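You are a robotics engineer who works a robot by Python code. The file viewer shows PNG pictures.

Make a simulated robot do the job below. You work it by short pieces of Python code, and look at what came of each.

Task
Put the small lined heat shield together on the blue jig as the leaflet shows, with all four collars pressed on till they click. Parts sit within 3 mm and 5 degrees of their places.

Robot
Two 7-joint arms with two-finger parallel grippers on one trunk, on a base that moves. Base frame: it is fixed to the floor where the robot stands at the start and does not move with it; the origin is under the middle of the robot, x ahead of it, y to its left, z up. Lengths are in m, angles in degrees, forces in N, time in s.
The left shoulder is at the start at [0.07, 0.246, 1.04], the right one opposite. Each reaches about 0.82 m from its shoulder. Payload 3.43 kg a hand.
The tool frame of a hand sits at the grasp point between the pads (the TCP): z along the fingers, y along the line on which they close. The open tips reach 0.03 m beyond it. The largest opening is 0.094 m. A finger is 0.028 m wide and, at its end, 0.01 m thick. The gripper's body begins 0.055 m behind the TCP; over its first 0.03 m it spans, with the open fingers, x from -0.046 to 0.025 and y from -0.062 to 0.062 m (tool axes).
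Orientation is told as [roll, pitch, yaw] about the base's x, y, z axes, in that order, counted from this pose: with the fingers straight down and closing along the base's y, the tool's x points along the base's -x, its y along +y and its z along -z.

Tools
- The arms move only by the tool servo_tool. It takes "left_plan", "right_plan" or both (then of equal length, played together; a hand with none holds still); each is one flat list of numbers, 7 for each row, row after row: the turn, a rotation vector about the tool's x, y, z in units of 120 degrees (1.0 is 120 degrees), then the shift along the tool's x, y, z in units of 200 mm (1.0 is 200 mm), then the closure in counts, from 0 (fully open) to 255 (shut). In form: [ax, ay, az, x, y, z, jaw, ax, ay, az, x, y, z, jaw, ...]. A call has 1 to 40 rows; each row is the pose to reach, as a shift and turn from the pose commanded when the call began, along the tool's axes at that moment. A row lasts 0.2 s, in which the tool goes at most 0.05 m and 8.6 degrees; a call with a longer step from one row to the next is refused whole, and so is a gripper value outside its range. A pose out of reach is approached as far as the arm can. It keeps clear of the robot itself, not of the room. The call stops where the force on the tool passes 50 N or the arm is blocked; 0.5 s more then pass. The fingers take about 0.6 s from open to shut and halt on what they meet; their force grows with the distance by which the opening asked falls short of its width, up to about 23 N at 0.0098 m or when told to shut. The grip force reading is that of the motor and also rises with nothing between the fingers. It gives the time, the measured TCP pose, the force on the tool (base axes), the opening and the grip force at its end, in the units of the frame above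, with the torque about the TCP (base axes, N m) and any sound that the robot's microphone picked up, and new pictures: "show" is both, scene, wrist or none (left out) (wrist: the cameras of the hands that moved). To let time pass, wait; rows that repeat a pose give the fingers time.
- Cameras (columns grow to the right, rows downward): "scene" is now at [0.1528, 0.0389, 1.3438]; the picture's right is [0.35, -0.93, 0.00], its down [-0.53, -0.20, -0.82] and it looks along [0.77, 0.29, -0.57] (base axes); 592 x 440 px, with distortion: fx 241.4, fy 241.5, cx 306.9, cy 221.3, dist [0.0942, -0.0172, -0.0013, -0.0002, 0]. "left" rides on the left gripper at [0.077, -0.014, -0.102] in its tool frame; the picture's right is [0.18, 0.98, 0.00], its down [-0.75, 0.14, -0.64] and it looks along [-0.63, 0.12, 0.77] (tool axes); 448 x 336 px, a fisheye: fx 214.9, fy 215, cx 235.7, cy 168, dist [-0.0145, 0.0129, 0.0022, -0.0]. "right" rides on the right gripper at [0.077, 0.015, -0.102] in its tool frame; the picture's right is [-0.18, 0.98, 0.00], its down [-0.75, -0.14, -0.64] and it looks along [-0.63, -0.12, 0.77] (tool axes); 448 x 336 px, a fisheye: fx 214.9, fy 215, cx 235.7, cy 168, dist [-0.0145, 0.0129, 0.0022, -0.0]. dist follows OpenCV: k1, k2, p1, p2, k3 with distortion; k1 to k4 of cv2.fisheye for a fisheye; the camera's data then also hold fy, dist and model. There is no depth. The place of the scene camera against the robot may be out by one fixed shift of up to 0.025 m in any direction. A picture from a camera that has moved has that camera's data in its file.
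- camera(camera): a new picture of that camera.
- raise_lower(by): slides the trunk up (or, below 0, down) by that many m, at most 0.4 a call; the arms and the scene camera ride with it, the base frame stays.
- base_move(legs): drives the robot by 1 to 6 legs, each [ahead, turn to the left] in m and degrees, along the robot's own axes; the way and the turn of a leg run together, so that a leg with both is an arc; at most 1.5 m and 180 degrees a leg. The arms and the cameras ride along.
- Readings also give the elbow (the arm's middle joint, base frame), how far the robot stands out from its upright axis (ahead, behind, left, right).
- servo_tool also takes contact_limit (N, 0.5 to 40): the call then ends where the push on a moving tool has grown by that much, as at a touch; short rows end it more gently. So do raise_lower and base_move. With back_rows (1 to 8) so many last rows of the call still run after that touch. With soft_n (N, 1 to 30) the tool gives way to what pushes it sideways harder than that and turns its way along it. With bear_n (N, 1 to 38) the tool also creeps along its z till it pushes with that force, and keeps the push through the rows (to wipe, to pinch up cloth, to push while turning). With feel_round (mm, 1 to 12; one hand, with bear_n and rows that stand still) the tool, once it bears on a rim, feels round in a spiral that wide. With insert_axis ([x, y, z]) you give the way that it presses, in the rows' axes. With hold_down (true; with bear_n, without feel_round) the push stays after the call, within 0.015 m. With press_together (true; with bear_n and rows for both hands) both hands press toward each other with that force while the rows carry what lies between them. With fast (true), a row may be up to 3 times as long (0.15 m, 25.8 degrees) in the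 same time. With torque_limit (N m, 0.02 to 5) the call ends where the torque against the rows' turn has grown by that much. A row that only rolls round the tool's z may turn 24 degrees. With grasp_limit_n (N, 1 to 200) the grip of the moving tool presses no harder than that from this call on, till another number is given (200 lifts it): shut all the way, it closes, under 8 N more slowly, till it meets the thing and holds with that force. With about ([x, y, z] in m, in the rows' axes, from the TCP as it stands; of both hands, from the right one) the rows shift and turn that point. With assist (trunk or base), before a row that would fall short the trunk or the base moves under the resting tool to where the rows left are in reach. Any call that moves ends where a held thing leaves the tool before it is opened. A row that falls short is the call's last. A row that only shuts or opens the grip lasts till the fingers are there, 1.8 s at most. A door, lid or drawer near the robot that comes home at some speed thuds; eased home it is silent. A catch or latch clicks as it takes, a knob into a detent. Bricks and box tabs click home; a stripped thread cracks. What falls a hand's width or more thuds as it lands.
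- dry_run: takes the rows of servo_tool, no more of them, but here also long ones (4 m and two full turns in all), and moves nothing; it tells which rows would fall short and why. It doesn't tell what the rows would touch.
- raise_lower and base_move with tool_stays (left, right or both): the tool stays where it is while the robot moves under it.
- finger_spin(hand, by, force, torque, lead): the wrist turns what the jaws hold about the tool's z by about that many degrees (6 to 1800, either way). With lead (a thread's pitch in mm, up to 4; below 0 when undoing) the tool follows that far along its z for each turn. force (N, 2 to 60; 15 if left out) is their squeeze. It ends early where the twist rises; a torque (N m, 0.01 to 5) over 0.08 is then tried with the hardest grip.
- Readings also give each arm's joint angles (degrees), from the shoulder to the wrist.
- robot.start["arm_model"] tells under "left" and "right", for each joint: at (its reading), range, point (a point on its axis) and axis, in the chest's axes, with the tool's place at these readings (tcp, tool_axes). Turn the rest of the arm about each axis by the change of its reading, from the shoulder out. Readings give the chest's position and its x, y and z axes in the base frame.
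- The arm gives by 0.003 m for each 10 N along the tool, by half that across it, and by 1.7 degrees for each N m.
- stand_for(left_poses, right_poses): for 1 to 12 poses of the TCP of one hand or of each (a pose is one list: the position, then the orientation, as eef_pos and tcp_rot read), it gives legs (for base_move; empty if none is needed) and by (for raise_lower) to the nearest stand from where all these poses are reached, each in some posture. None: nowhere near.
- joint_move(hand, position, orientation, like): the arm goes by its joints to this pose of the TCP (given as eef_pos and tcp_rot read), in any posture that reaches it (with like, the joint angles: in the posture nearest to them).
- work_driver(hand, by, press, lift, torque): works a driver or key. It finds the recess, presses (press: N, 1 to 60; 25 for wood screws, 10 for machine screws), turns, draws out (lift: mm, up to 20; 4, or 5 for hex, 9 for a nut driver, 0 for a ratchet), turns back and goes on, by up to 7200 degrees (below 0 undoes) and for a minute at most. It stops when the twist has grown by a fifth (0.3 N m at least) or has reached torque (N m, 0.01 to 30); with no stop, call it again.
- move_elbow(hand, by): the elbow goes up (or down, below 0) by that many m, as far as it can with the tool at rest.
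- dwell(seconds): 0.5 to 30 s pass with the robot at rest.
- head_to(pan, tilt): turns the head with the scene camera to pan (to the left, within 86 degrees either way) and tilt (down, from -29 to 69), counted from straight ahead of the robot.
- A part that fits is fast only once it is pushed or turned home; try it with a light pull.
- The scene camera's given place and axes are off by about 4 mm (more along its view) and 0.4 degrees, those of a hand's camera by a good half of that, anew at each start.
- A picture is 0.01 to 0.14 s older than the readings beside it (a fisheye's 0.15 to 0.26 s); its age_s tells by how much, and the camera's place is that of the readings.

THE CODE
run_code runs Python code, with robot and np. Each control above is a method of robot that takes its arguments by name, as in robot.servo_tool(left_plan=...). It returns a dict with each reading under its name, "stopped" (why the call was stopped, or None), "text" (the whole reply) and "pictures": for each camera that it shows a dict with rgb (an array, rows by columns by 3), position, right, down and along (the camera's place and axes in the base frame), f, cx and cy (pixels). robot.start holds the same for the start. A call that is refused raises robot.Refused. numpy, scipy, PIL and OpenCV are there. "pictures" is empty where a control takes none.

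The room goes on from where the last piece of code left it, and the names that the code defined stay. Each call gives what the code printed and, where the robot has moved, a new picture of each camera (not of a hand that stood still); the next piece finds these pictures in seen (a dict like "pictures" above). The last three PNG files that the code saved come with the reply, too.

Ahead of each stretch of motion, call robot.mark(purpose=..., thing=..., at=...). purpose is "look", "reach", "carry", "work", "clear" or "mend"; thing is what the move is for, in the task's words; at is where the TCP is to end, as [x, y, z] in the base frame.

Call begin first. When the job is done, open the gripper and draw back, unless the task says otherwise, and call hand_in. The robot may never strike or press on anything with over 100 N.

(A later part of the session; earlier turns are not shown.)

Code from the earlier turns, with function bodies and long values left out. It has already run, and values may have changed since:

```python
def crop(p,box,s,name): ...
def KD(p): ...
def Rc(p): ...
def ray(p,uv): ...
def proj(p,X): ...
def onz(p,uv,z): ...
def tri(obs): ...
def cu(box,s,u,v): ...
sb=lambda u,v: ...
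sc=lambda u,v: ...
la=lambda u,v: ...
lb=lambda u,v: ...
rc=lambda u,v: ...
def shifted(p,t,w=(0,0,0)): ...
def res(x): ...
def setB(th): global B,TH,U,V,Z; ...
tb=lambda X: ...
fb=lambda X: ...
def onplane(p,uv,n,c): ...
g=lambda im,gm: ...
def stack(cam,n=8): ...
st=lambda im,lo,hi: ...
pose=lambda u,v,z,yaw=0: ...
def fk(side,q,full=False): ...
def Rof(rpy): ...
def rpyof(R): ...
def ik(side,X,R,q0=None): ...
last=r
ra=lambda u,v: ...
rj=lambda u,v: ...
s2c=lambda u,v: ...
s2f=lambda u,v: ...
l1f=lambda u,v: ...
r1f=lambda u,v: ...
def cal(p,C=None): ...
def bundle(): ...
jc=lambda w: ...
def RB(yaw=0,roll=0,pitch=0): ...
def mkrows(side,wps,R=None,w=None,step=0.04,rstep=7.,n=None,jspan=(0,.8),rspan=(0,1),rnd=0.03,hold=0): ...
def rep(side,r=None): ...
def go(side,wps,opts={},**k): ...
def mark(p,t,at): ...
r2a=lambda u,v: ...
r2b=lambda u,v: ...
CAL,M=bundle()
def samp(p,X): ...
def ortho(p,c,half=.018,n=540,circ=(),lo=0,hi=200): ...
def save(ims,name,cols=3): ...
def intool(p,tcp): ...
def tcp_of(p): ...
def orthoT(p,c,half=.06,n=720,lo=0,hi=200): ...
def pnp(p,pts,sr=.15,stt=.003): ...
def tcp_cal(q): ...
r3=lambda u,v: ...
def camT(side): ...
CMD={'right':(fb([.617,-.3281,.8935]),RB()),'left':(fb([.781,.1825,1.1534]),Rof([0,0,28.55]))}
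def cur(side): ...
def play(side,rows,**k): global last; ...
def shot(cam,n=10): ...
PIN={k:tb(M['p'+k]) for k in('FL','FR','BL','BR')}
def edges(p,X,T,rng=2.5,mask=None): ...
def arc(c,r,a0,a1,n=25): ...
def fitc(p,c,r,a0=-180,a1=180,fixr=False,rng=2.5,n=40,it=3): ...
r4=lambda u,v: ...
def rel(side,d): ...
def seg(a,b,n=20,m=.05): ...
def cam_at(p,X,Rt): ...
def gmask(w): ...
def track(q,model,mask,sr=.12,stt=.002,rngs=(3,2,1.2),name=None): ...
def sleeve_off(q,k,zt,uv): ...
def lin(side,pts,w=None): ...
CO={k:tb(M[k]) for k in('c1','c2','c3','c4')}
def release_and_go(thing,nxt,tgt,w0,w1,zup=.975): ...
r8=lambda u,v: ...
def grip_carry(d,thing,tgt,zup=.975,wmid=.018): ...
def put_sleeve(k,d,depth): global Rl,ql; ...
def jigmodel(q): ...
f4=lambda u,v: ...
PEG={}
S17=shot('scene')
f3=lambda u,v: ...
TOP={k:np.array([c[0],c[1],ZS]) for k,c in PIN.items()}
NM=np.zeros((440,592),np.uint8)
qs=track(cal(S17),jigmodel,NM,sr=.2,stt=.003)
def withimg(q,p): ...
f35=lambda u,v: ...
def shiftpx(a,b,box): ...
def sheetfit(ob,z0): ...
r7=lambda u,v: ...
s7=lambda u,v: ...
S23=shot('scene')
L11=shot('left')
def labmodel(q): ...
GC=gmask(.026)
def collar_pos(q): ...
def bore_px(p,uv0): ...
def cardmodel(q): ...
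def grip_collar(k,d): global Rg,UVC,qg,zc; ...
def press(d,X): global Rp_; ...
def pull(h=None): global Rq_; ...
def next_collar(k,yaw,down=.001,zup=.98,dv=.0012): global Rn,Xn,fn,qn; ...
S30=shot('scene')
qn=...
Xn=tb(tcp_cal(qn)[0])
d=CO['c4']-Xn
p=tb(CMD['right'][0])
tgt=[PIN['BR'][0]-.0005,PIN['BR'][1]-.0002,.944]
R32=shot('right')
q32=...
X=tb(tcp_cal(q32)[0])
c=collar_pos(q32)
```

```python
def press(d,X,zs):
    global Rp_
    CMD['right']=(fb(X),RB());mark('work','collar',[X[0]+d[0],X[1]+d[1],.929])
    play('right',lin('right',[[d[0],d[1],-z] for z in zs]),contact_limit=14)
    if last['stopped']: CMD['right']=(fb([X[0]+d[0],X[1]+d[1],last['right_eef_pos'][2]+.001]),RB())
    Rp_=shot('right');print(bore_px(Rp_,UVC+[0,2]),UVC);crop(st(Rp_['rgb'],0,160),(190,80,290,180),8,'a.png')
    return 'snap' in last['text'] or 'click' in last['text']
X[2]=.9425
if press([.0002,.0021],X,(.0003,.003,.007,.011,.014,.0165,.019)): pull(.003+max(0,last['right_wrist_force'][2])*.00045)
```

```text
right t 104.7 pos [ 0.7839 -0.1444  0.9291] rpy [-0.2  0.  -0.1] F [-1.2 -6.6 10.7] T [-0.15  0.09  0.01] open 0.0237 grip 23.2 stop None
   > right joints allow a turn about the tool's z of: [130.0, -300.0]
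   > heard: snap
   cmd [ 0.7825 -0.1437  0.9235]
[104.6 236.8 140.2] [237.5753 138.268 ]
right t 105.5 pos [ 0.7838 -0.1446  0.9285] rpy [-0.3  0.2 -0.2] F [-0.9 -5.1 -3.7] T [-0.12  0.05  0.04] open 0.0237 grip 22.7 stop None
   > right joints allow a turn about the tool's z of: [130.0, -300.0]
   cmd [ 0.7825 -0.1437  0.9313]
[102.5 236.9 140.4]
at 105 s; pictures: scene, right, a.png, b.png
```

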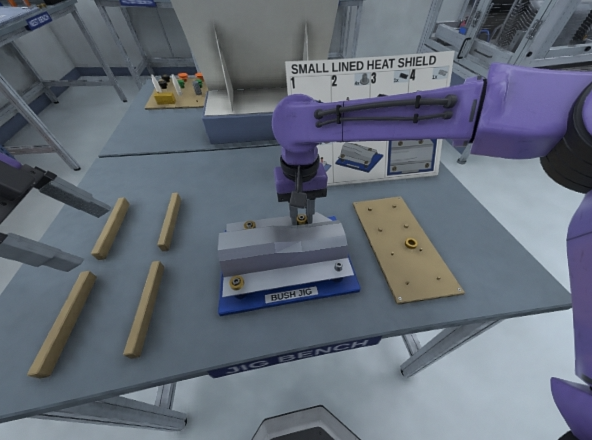

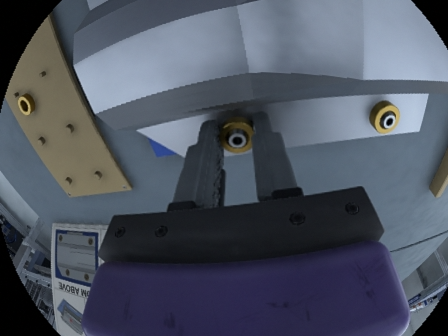

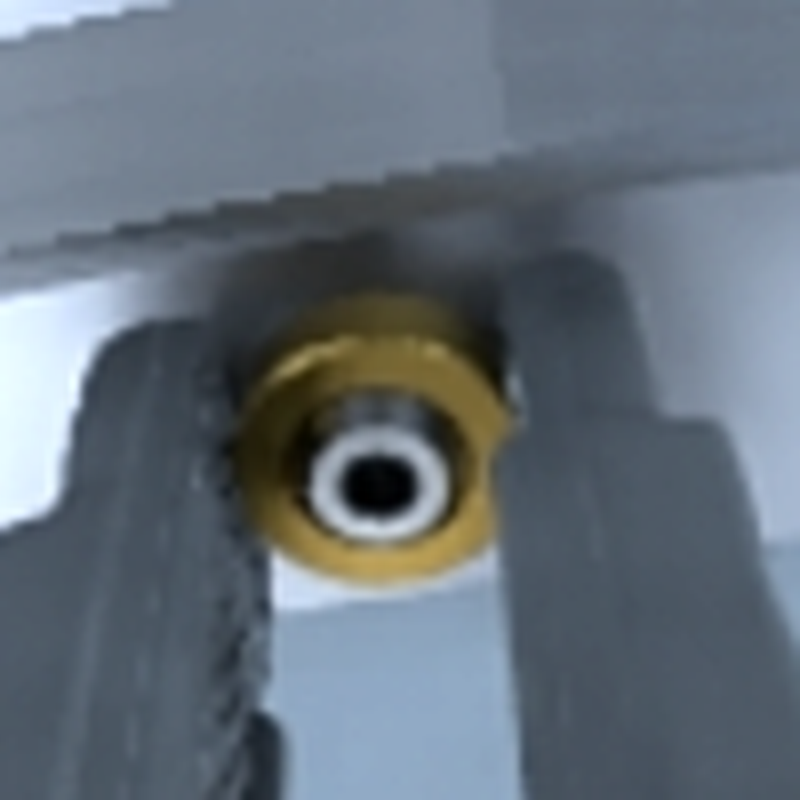

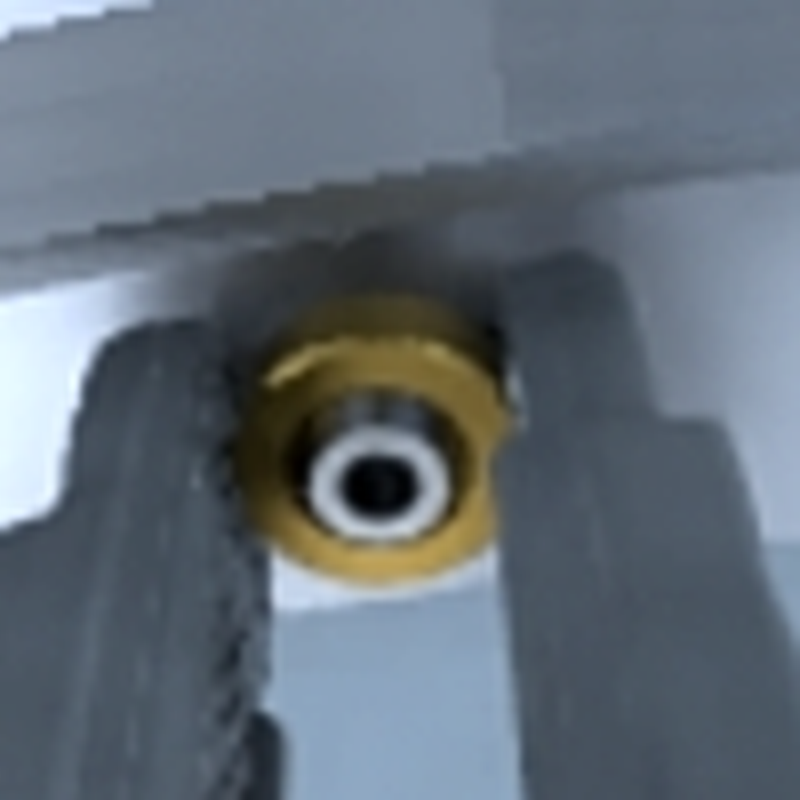

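```python
next_collar('c3',20,zup=.982,dv=.0005)
S33=shot('scene');crop(S33,(190,190,380,320),6,'c.png')
```

```text
right t 106.3 pos [ 0.7843 -0.1438  0.9315] rpy [ 0.  -0.1 -0.2] F [ 0.7  0.4 -0.2] T [-0.01  0.    0.  ] open 0.0353 grip 0.0 stop None
   > right joints allow a turn about the tool's z of: [130.0, -300.0]
   cmd [ 0.7825 -0.1437  0.9303]
right t 109.5 pos [ 0.7059 -0.3793  0.8893] rpy [-0.2 -0.1 20. ] F [-0.5  0.6 -0.2] T [-0.   -0.01 -0.01] open 0.0353 grip 0.0 stop None
   > right joints allow a turn about the tool's z of: [210.0, -230.0]
   cmd [ 0.705  -0.3785  0.8915]
track [ 0.0011  0.0003 -0.0019] [ 0.06 -0.06  0.01] 52 med px 0.18 tcp [ 0.7051 -0.3765  0.8889]
[ 0.7051 -0.3765  0.8889] (array([ 0.7048, -0.3792,  0.8628]), np.float64(0.00727), 40, 0.15) (array([ 0.7069, -0.3783,  0.862 ]), np.float64(0.01128), 34, 0.3)
at 109 s; pictures: scene, right, a.png, c.png
```

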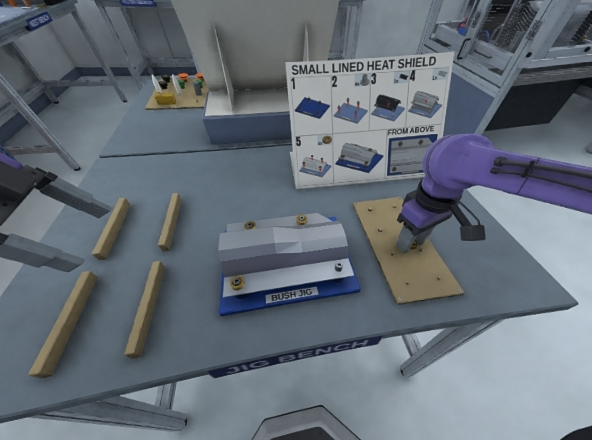

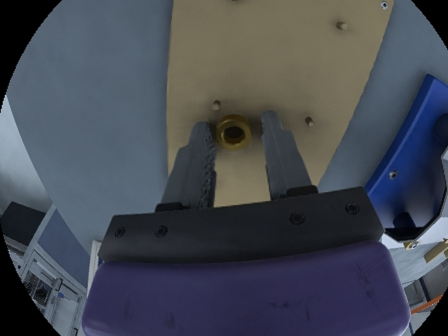

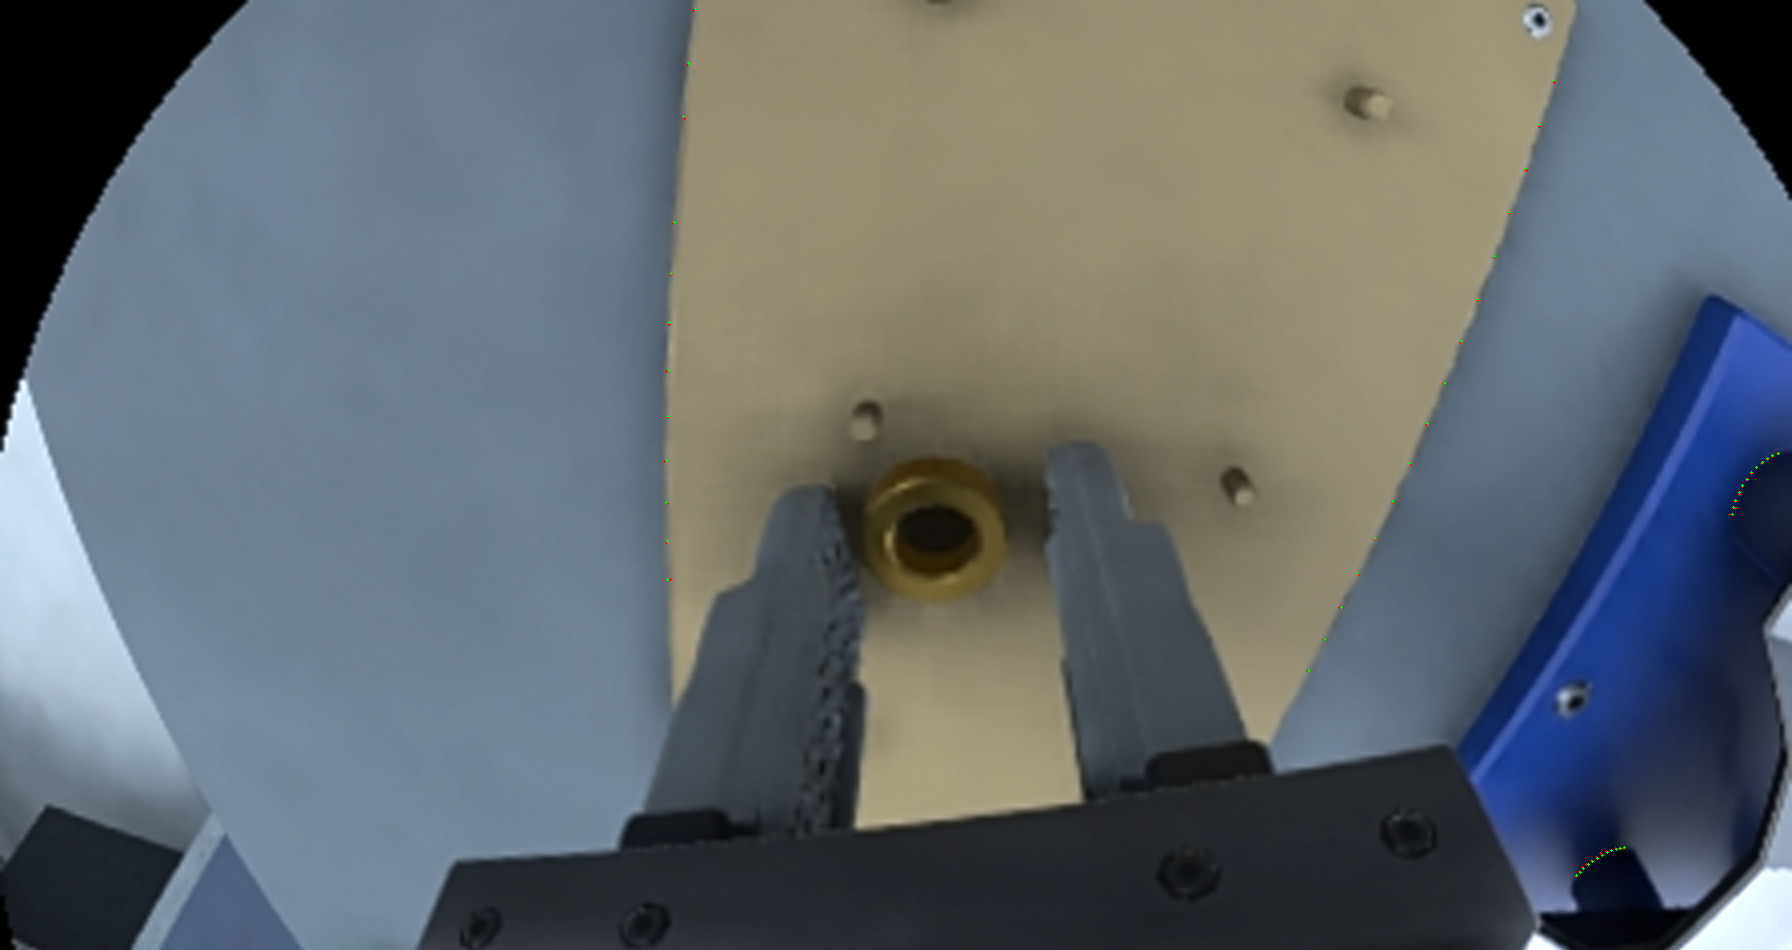

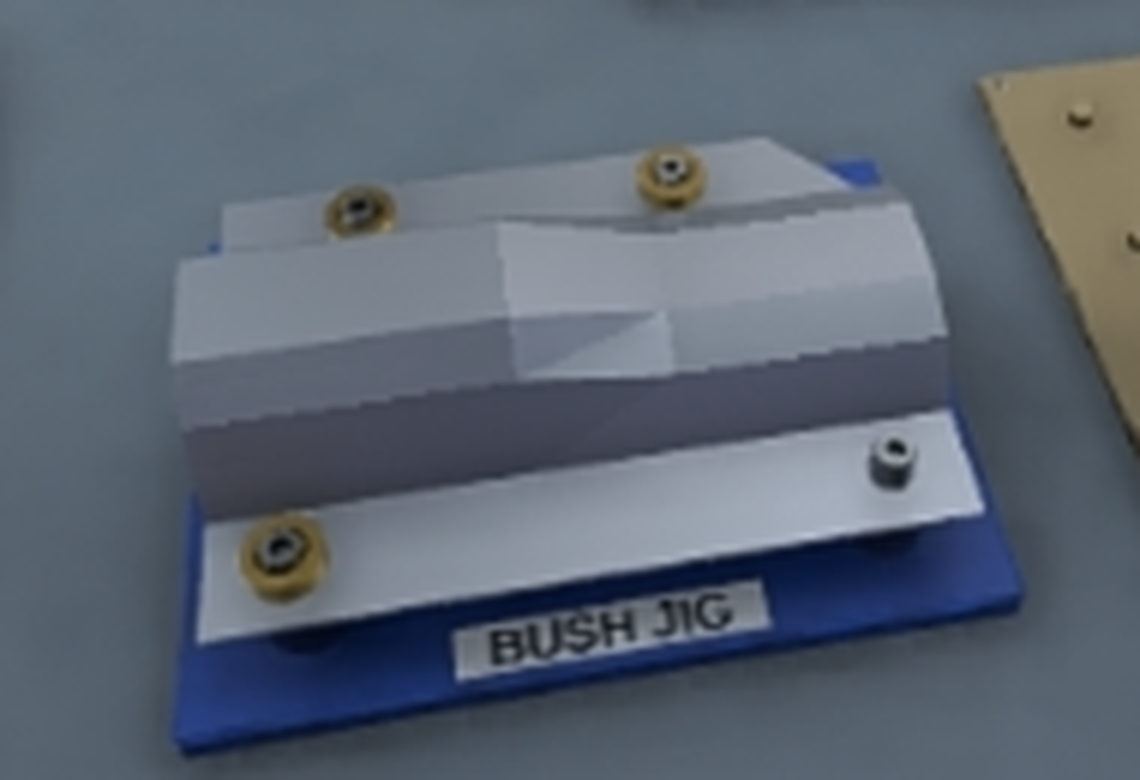

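```python
d=np.array([.0006,-.0021,-.0003]);grip_collar('c3',d)
p=tb(CMD['right'][0]);tgt=[PIN['FR'][0]+.0003,PIN['FR'][1]-.0003,.946]
mark('carry','collar',tgt);go('right',[[p[0],p[1],.98],[tgt[0],tgt[1],.98],tgt],R=RB(),rnd=.035,rspan=(.12,.7))
R34=shot('right');print(tb(R34['tcp'][0]))
q34=track(cal(R34),labmodel,GC,sr=.06,name='a.png');X=tb(tcp_cal(q34)[0]);c=collar_pos(q34);print('corr',(PIN['FR']-c)[:2]);print('hole',fitc(q34,[*PIN['FR'][:2],.8945],.0075,-50,60,fixr=True,rng=1.5))
save([ortho(q34,[*PIN['FR'][:2],.8945],circ=[.0075],hi=140),ortho(q34,TOP['FR'],circ=[.0033,.006],hi=140),ortho(q34,c,circ=[.0075,.0124],hi=140)],'b.png')
```

```text
right t 110.5 pos [ 0.7075 -0.3799  0.8892] rpy [-0.1 -0.1 20. ] F [ 0.8 -0.6  0.7] T [0.02 0.01 0.  ] open 0.0239 grip 22.9 stop None
   > left_mean force: [-0.03, 0.29, -0.04]
   > right_mean force: [-0.33, 0.25, 0.32]
   > right joints allow a turn about the tool's z of: [210.0, -230.0]
   cmd [ 0.7057 -0.3786  0.8886]
zc 0.025788725047591332 (array([ 0.7051, -0.379 ,  0.8628]), np.float64(0.00751), 39, 0.21) in hand [-0.0006 -0.0003 -0.0258] [236.9798 135.5325]
right t 113.0 pos [ 0.6522 -0.1961  0.9462] rpy [ 0.  -0.1 -0. ] F [ 0.2 -0.2 -0.4] T [ 0.02 -0.02 -0.04] open 0.0239 grip 22.7 stop None
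   > right joints allow a turn about the tool's z of: [120.0, -320.0]
   cmd [ 0.6517 -0.1939  0.946 ]
[ 0.6537 -0.1928  0.9483]
track [-0.0011 -0.0006 -0.0008] [ 0.05 -0.01 -0.02] 85 med px 0.22 tcp [ 0.6526 -0.1933  0.9475]
collar [ 0.6521 -0.1934  0.9218] (array([ 0.6522, -0.1938,  0.9218]), np.float64(0.00786), 39, 0.16) (array([ 0.6524, -0.1938,  0.921 ]), np.float64(0.0124), 38, 0.12) (array([ 0.6521, -0.1919,  0.9138]), np.float64(0.0124), 23, 0.29)
corr [-0.0007 -0.0003]
hole (array([ 0.6514, -0.1936,  0.8945]), np.float64(0.0075), 40, 0.11)
at 113 s; pictures: scene, right, a.png, b.png
```

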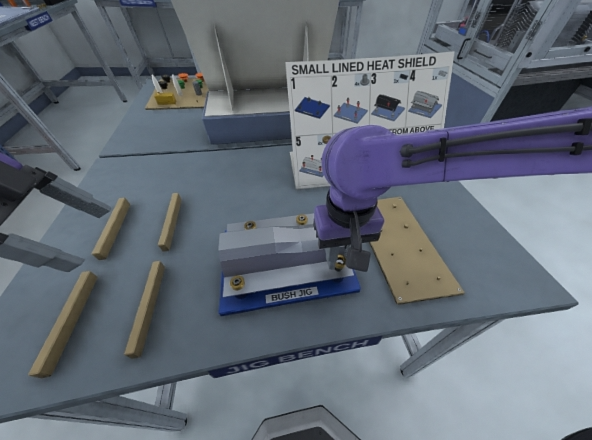

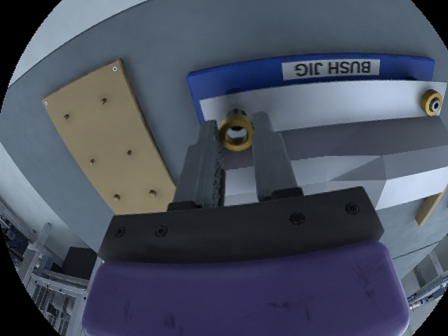

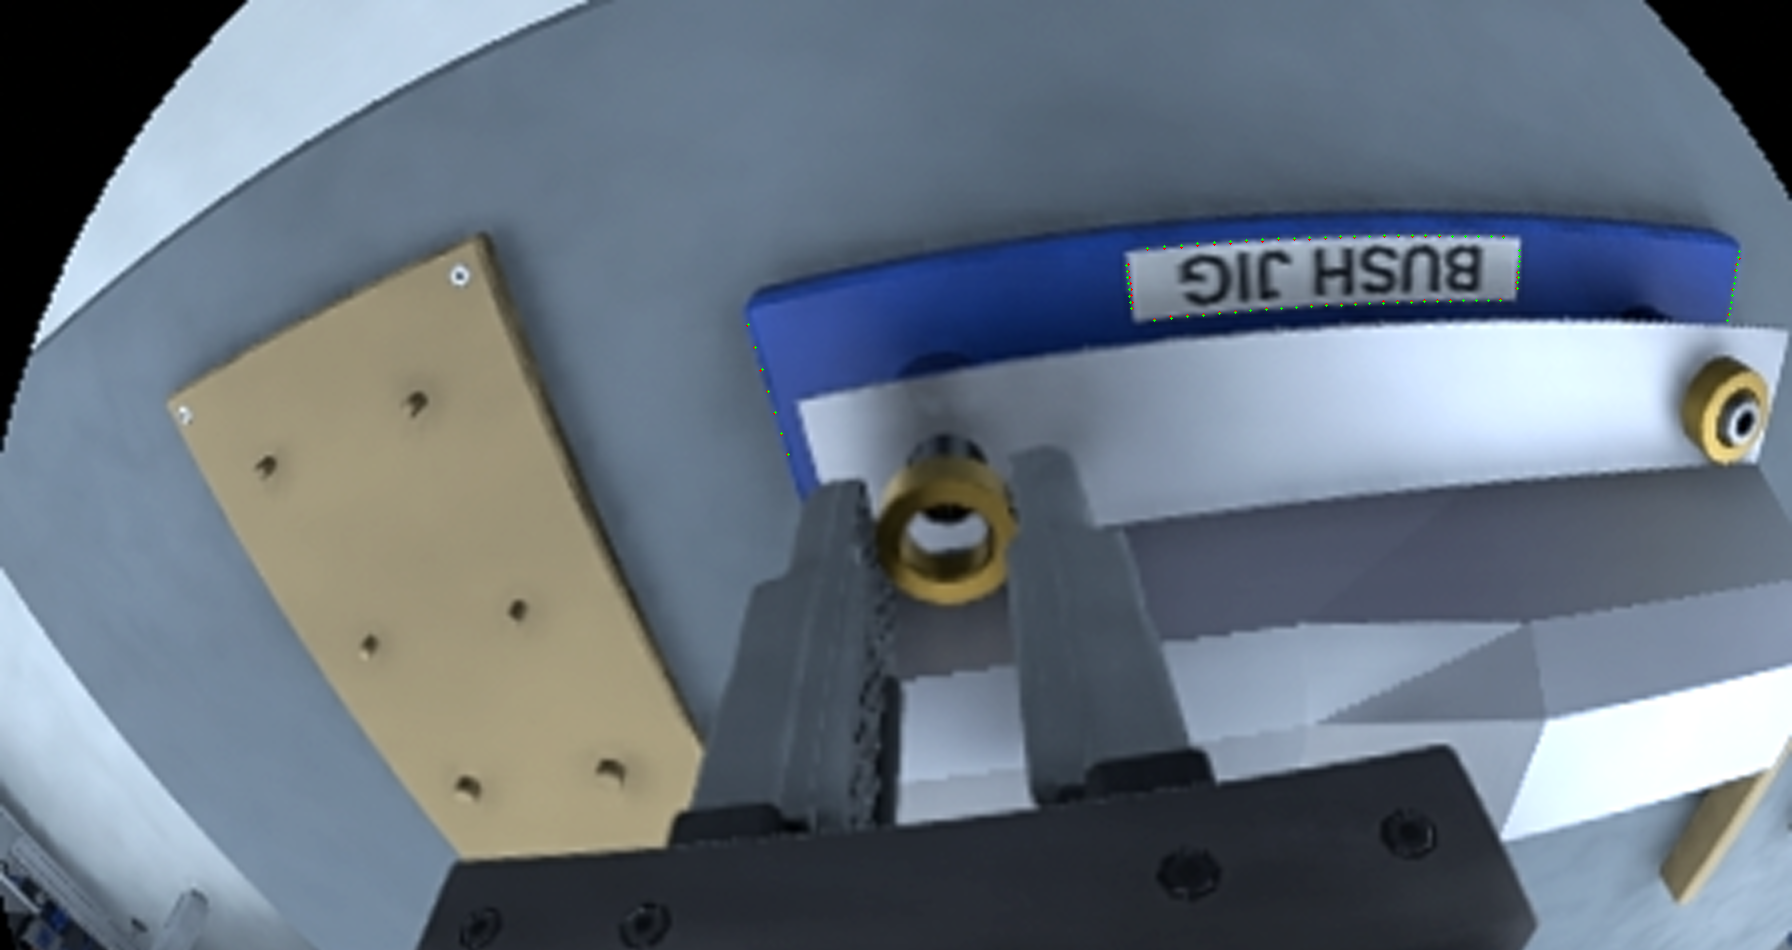

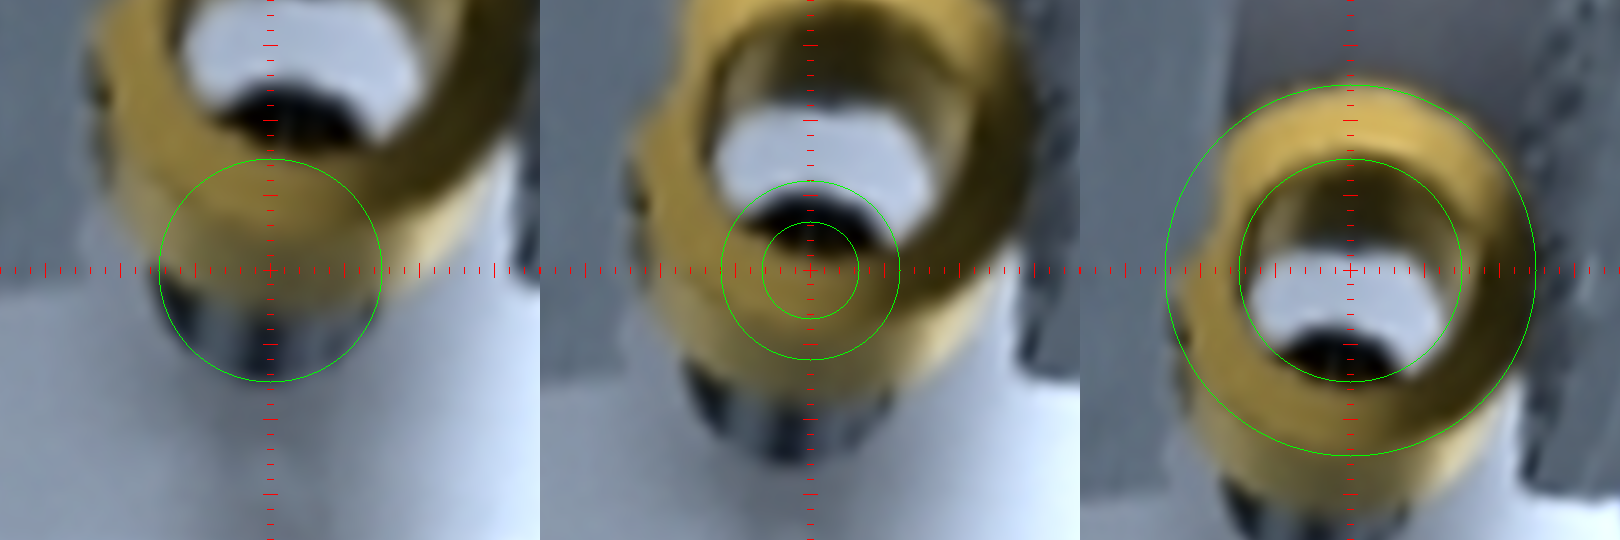

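```python
if press([-.0007,-.0001],X,(.003,.007,.011,.015,.018,.0205,.023)): pull(.0025+max(0,last['right_wrist_force'][2])*.0004)
```

```text
right t 114.7 pos [ 0.6529 -0.1958  0.9297] rpy [ 0.1 -0.2  0.2] F [ 1.  -0.7 10.6] T [-0.05  0.03 -0.01] open 0.0239 grip 23.0 stop None
   > right joints allow a turn about the tool's z of: [130.0, -320.0]
   > heard: snap
   cmd [ 0.6519 -0.1934  0.9245]
[ 91.9 236.5 137.6] [236.9798 135.5325]
right t 115.4 pos [ 0.6528 -0.1958  0.9301] rpy [ 0.1 -0.2  0.2] F [ 4.1  0.1 -1.9] T [-0.04 -0.14  0.01] open 0.0239 grip 23.1 stop None
   > right joints allow a turn about the tool's z of: [120.0, -320.0]
   cmd [ 0.6519 -0.1934  0.9313]
[ 87.5 236.5 137.6]
at 115 s; pictures: scene, right, a.png, b.png
```

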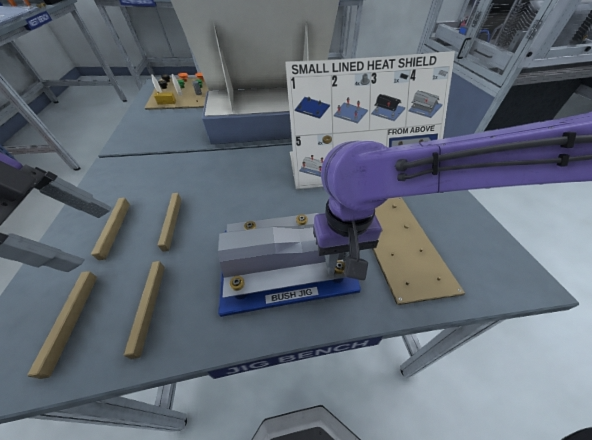

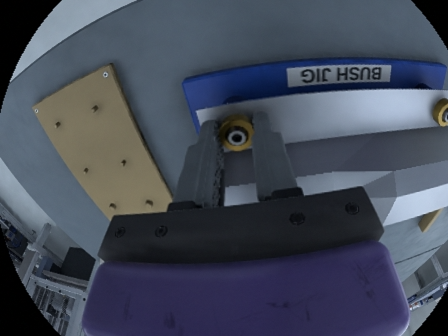

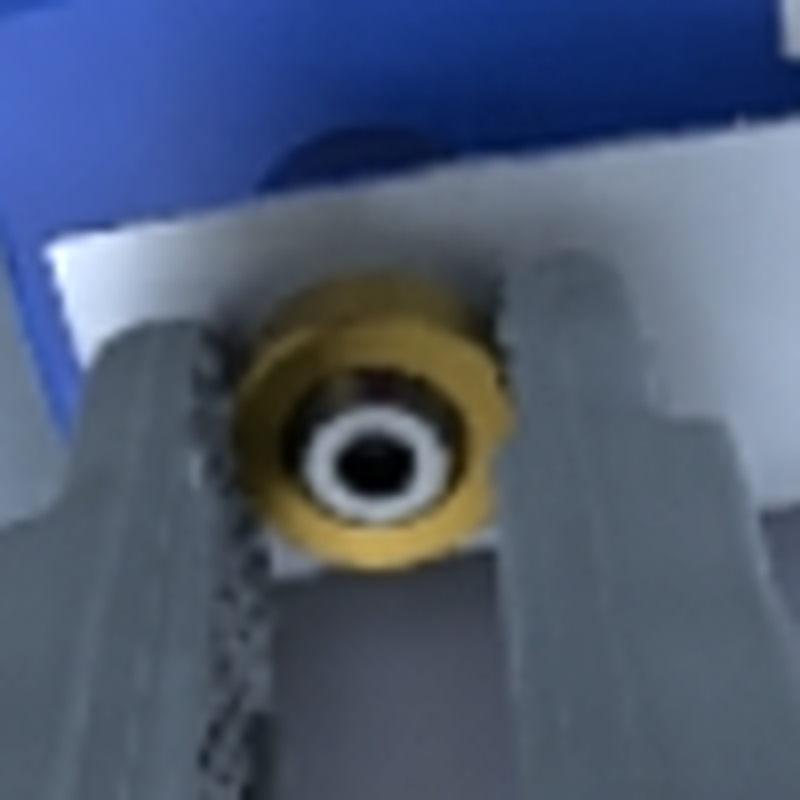

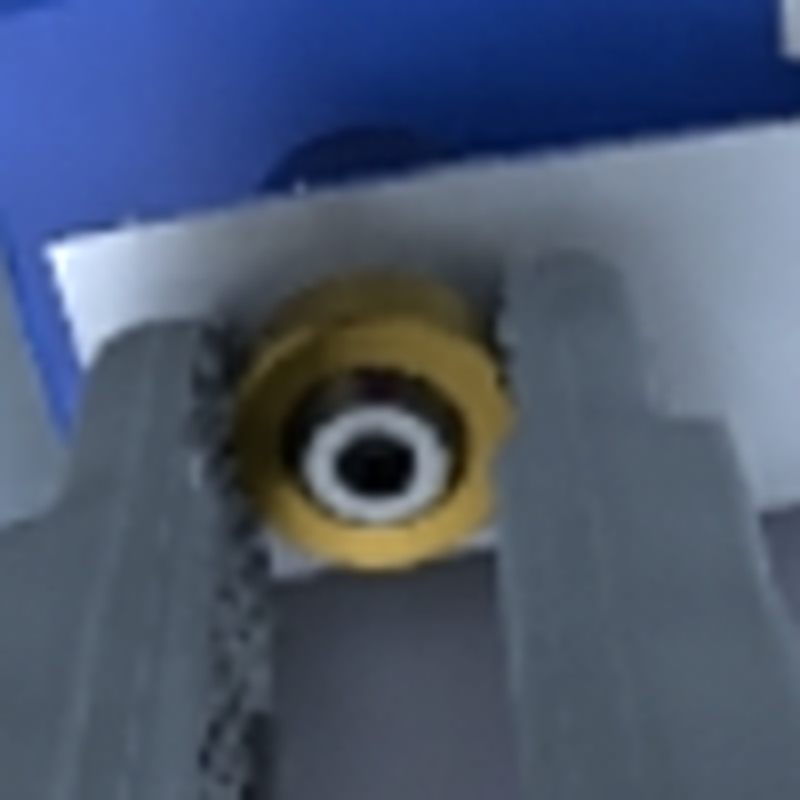

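```python
p=tb(CMD['right'][0]);tgt=[.64,-.29,1.06];mark('clear','collar',tgt)
play('right',lin('right',[[0,0,-.001]],w=.036));go('right',[[p[0],p[1],1.0],tgt],w=.094,jspan=(.25,.9))
R35=shot('right');S35=shot('scene');L35=shot('left')
q35=track(cal(R35),labmodel,gmask(.094),sr=.15);qs35=track(withimg(qs,S35),labmodel,NM,sr=.1,stt=.001)
for k in TOP:
    a=fitc(qs35,TOP[k],.0033,rng=1.2,fixr=True)[0];b=fitc(q35,TOP[k],.0033,rng=1.5,fixr=True)[0];print(k,'scene',(a-TOP[k])[:2],'hand',(b-TOP[k])[:2])
crop(S35,(190,190,380,320),7,'a.png');crop(R35,(260,30,448,190),7,'b.png');crop(L35,(160,90,295,205),8,'c.png')
```

```text
right t 116.3 pos [ 0.6511 -0.1962  0.9299] rpy [0.1 0.1 0. ] F [-0.8  1.2 -0.1] T [-0.    0.01 -0.05] open 0.0356 grip 0.0 stop None
   > right joints allow a turn about the tool's z of: [120.0, -320.0]
   cmd [ 0.6519 -0.1934  0.9303]
right t 118.1 pos [ 0.6402 -0.2926  1.0573] rpy [-0.2 -0.1  0.2] F [-0.4  0.3  0.3] T [-0.03  0.04  0.02] open 0.0939 grip 0.1 stop None
   > right joints allow a turn about the tool's z of: [90.0, -310.0]
   cmd [ 0.64 -0.29  1.06]
track [-0.001   0.0006 -0.0065] [ 0.52 -0.04  0.22] 88 med px 0.35 tcp [ 0.6399 -0.2886  1.0521]
track [-0.0001  0.0002  0.001 ] [ 0.01 -0.02 -0.  ] 89 med px 0.17 tcp 
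FL scene [-0.0007 -0.0007] hand [-0.0022 -0.0011]
FR scene [-0.0019  0.0008] hand [-0.0025  0.0013]
BL scene [-0.0001  0.0005] hand [ 0.0022 -0.0015]
Traceback (most recent call last):
  File "code60", line 6, in <module>
    a=fitc(qs35,TOP[k],.0033,rng=1.2,fixr=True)[0];b=fitc(q35,TOP[k],.0033,rng=1.5,fixr=True)[0];print(k,'scene',(a-TOP[k])[:2],'hand',(b-TOP[k])[:2])
                                                     ~~~~^^^^^^^^^^^^^^^^^^^^^^^^^^^^^^^^^^^^
  File "code17", line 18, in fitc
    X,T=arc(c,r,a0,a1,n);e,nn,ok=edges(p,X,T,rng if i==0 else min(rng,1.6));Q=tb(onz(p,e[ok],c[2]))
                                                                                 ~~~^^^^^^^^^^^^^^
  File "code3", line 25, in onz
    d=ray(p,uv); o=p['position']
  File "code3", line 10, in ray
    n=(cv2.fisheye.undistortPoints(uv,K,D) if p['model']=='fisheye' else cv2.undistortPoints(uv,K,D)).reshape(-1,2)
      ^^^^^^^^^^^^^^^^^^^^^^^^^^^^^^^^^^^^^^^^^^^^^^^^^^^^^^^^^^^^^^^^^^^^^^^^^^^^^^^^^^^^^^^^^^^^^^^^^^^^^^^
AttributeError: 'NoneType' object has no attribute 'reshape'
at 118 s; pictures: scene, right
```

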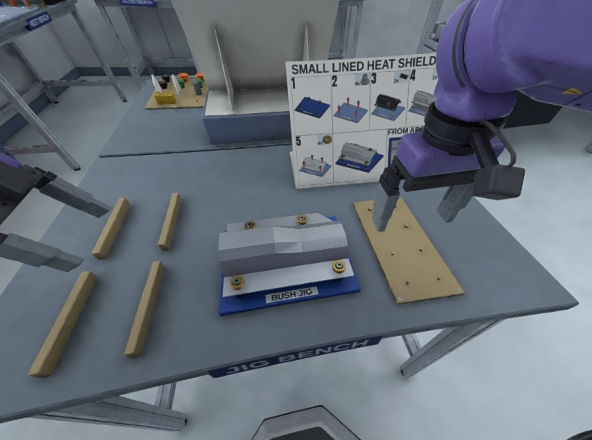

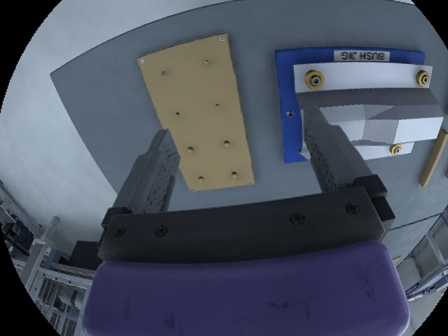

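```python
print('label',shiftpx(S23,S35,(255,287,325,310)),'shield',shiftpx(S23,S35,(255,230,325,285)))
print('left: jig',shiftpx(L11,L35,(175,95,285,122)),'shield',shiftpx(L11,L35,(198,135,248,168)))
dl=shiftpx(S17,S35,(255,287,325,310));ims=[]
for P_,o in((S17,np.zeros(2)),(S35,dl)):
    q=withimg(qs,P_);q['cx']=qs['cx']+o[0];q['cy']=qs['cy']+o[1]
    ims+=[ortho(q,TOP[k],half=.02,n=360,circ=[.0033],hi=170) for k in TOP]
save(ims,'b.png',4);crop(S35,(190,190,380,320),7,'a.png');crop(L35,(160,90,295,205),8,'c.png')
```

```text
label [-0.0232 -0.1006] shield [-0.0657 -0.0056]
left: jig [-0.1509  0.7047] shield [0.3691 0.249 ]
at 118 s; pictures: b.png, a.png, c.png
```

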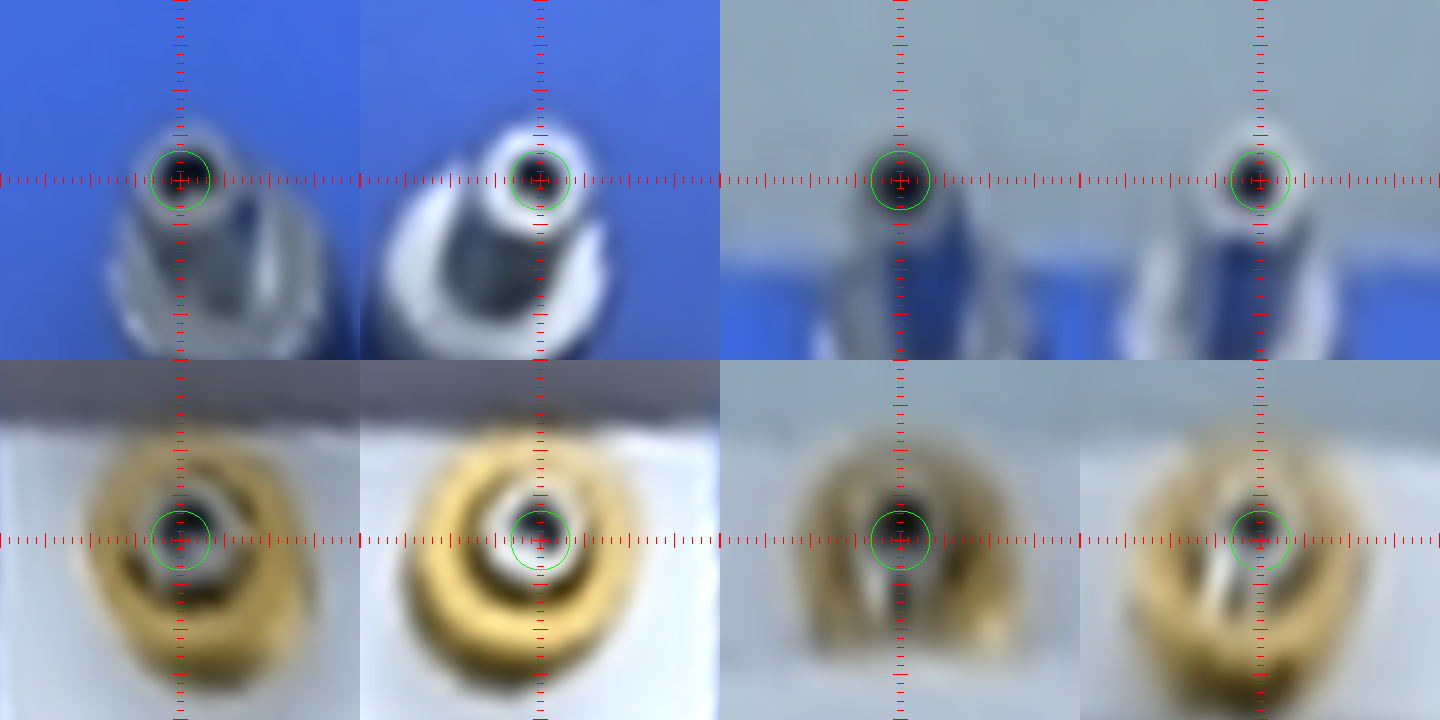

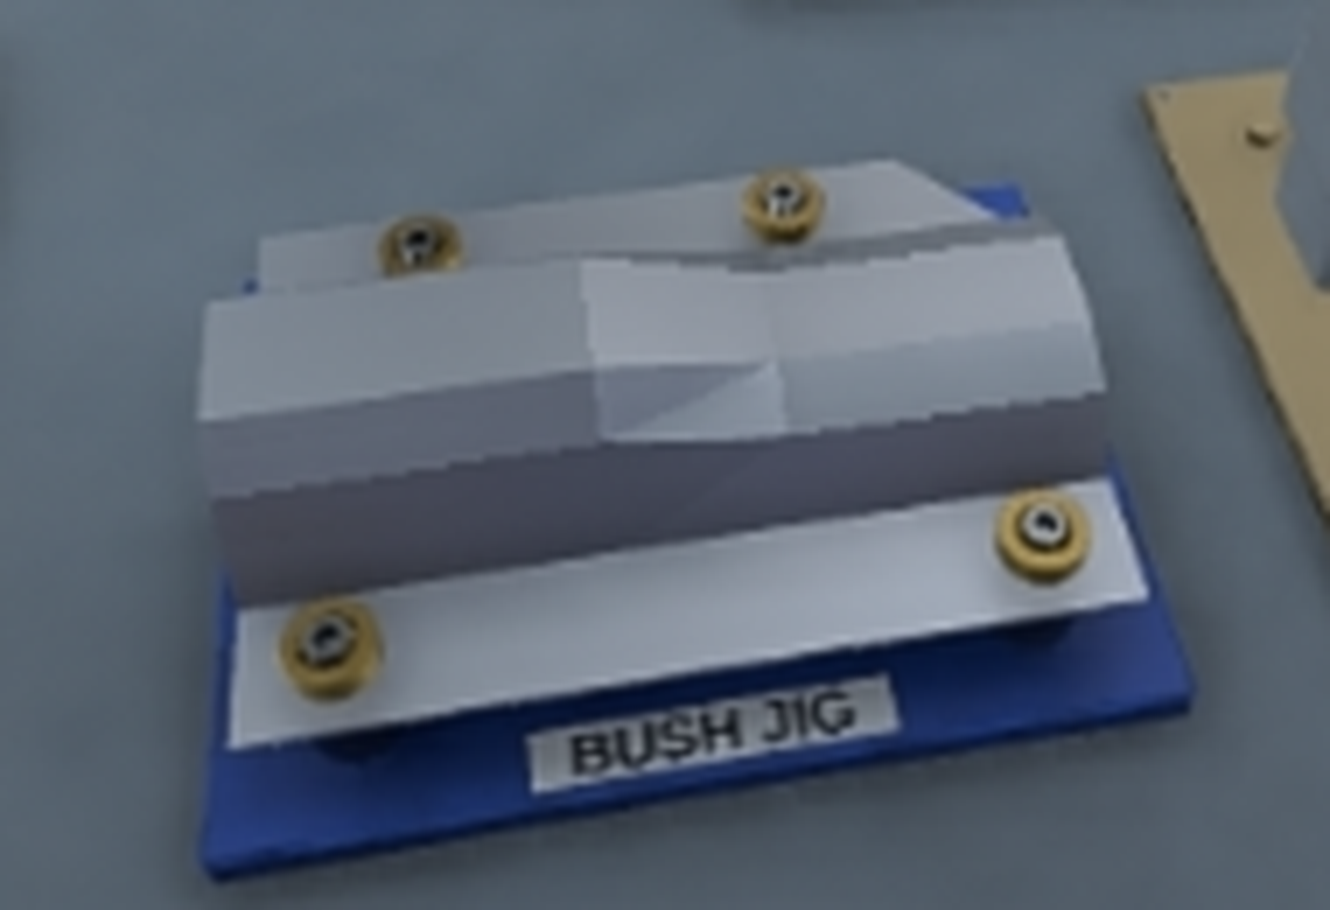

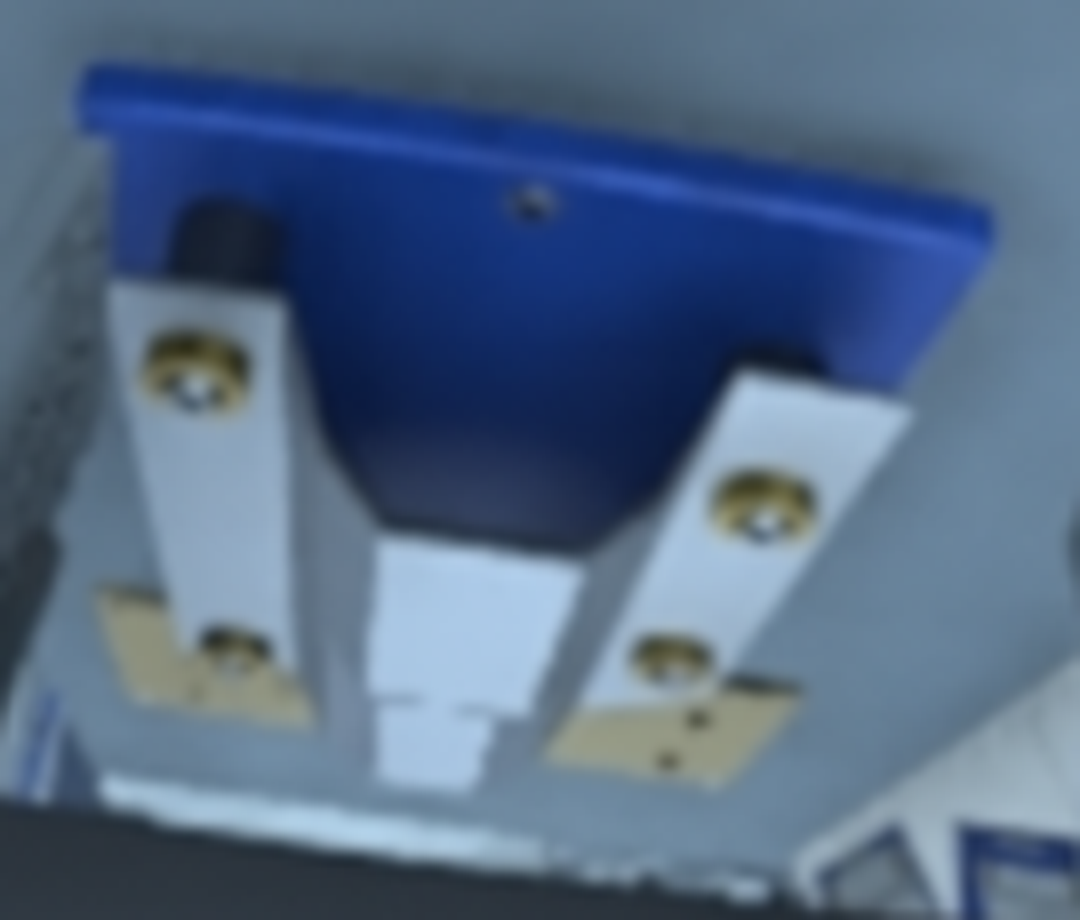

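Request:
hand_in()

```text
Handed in.
```

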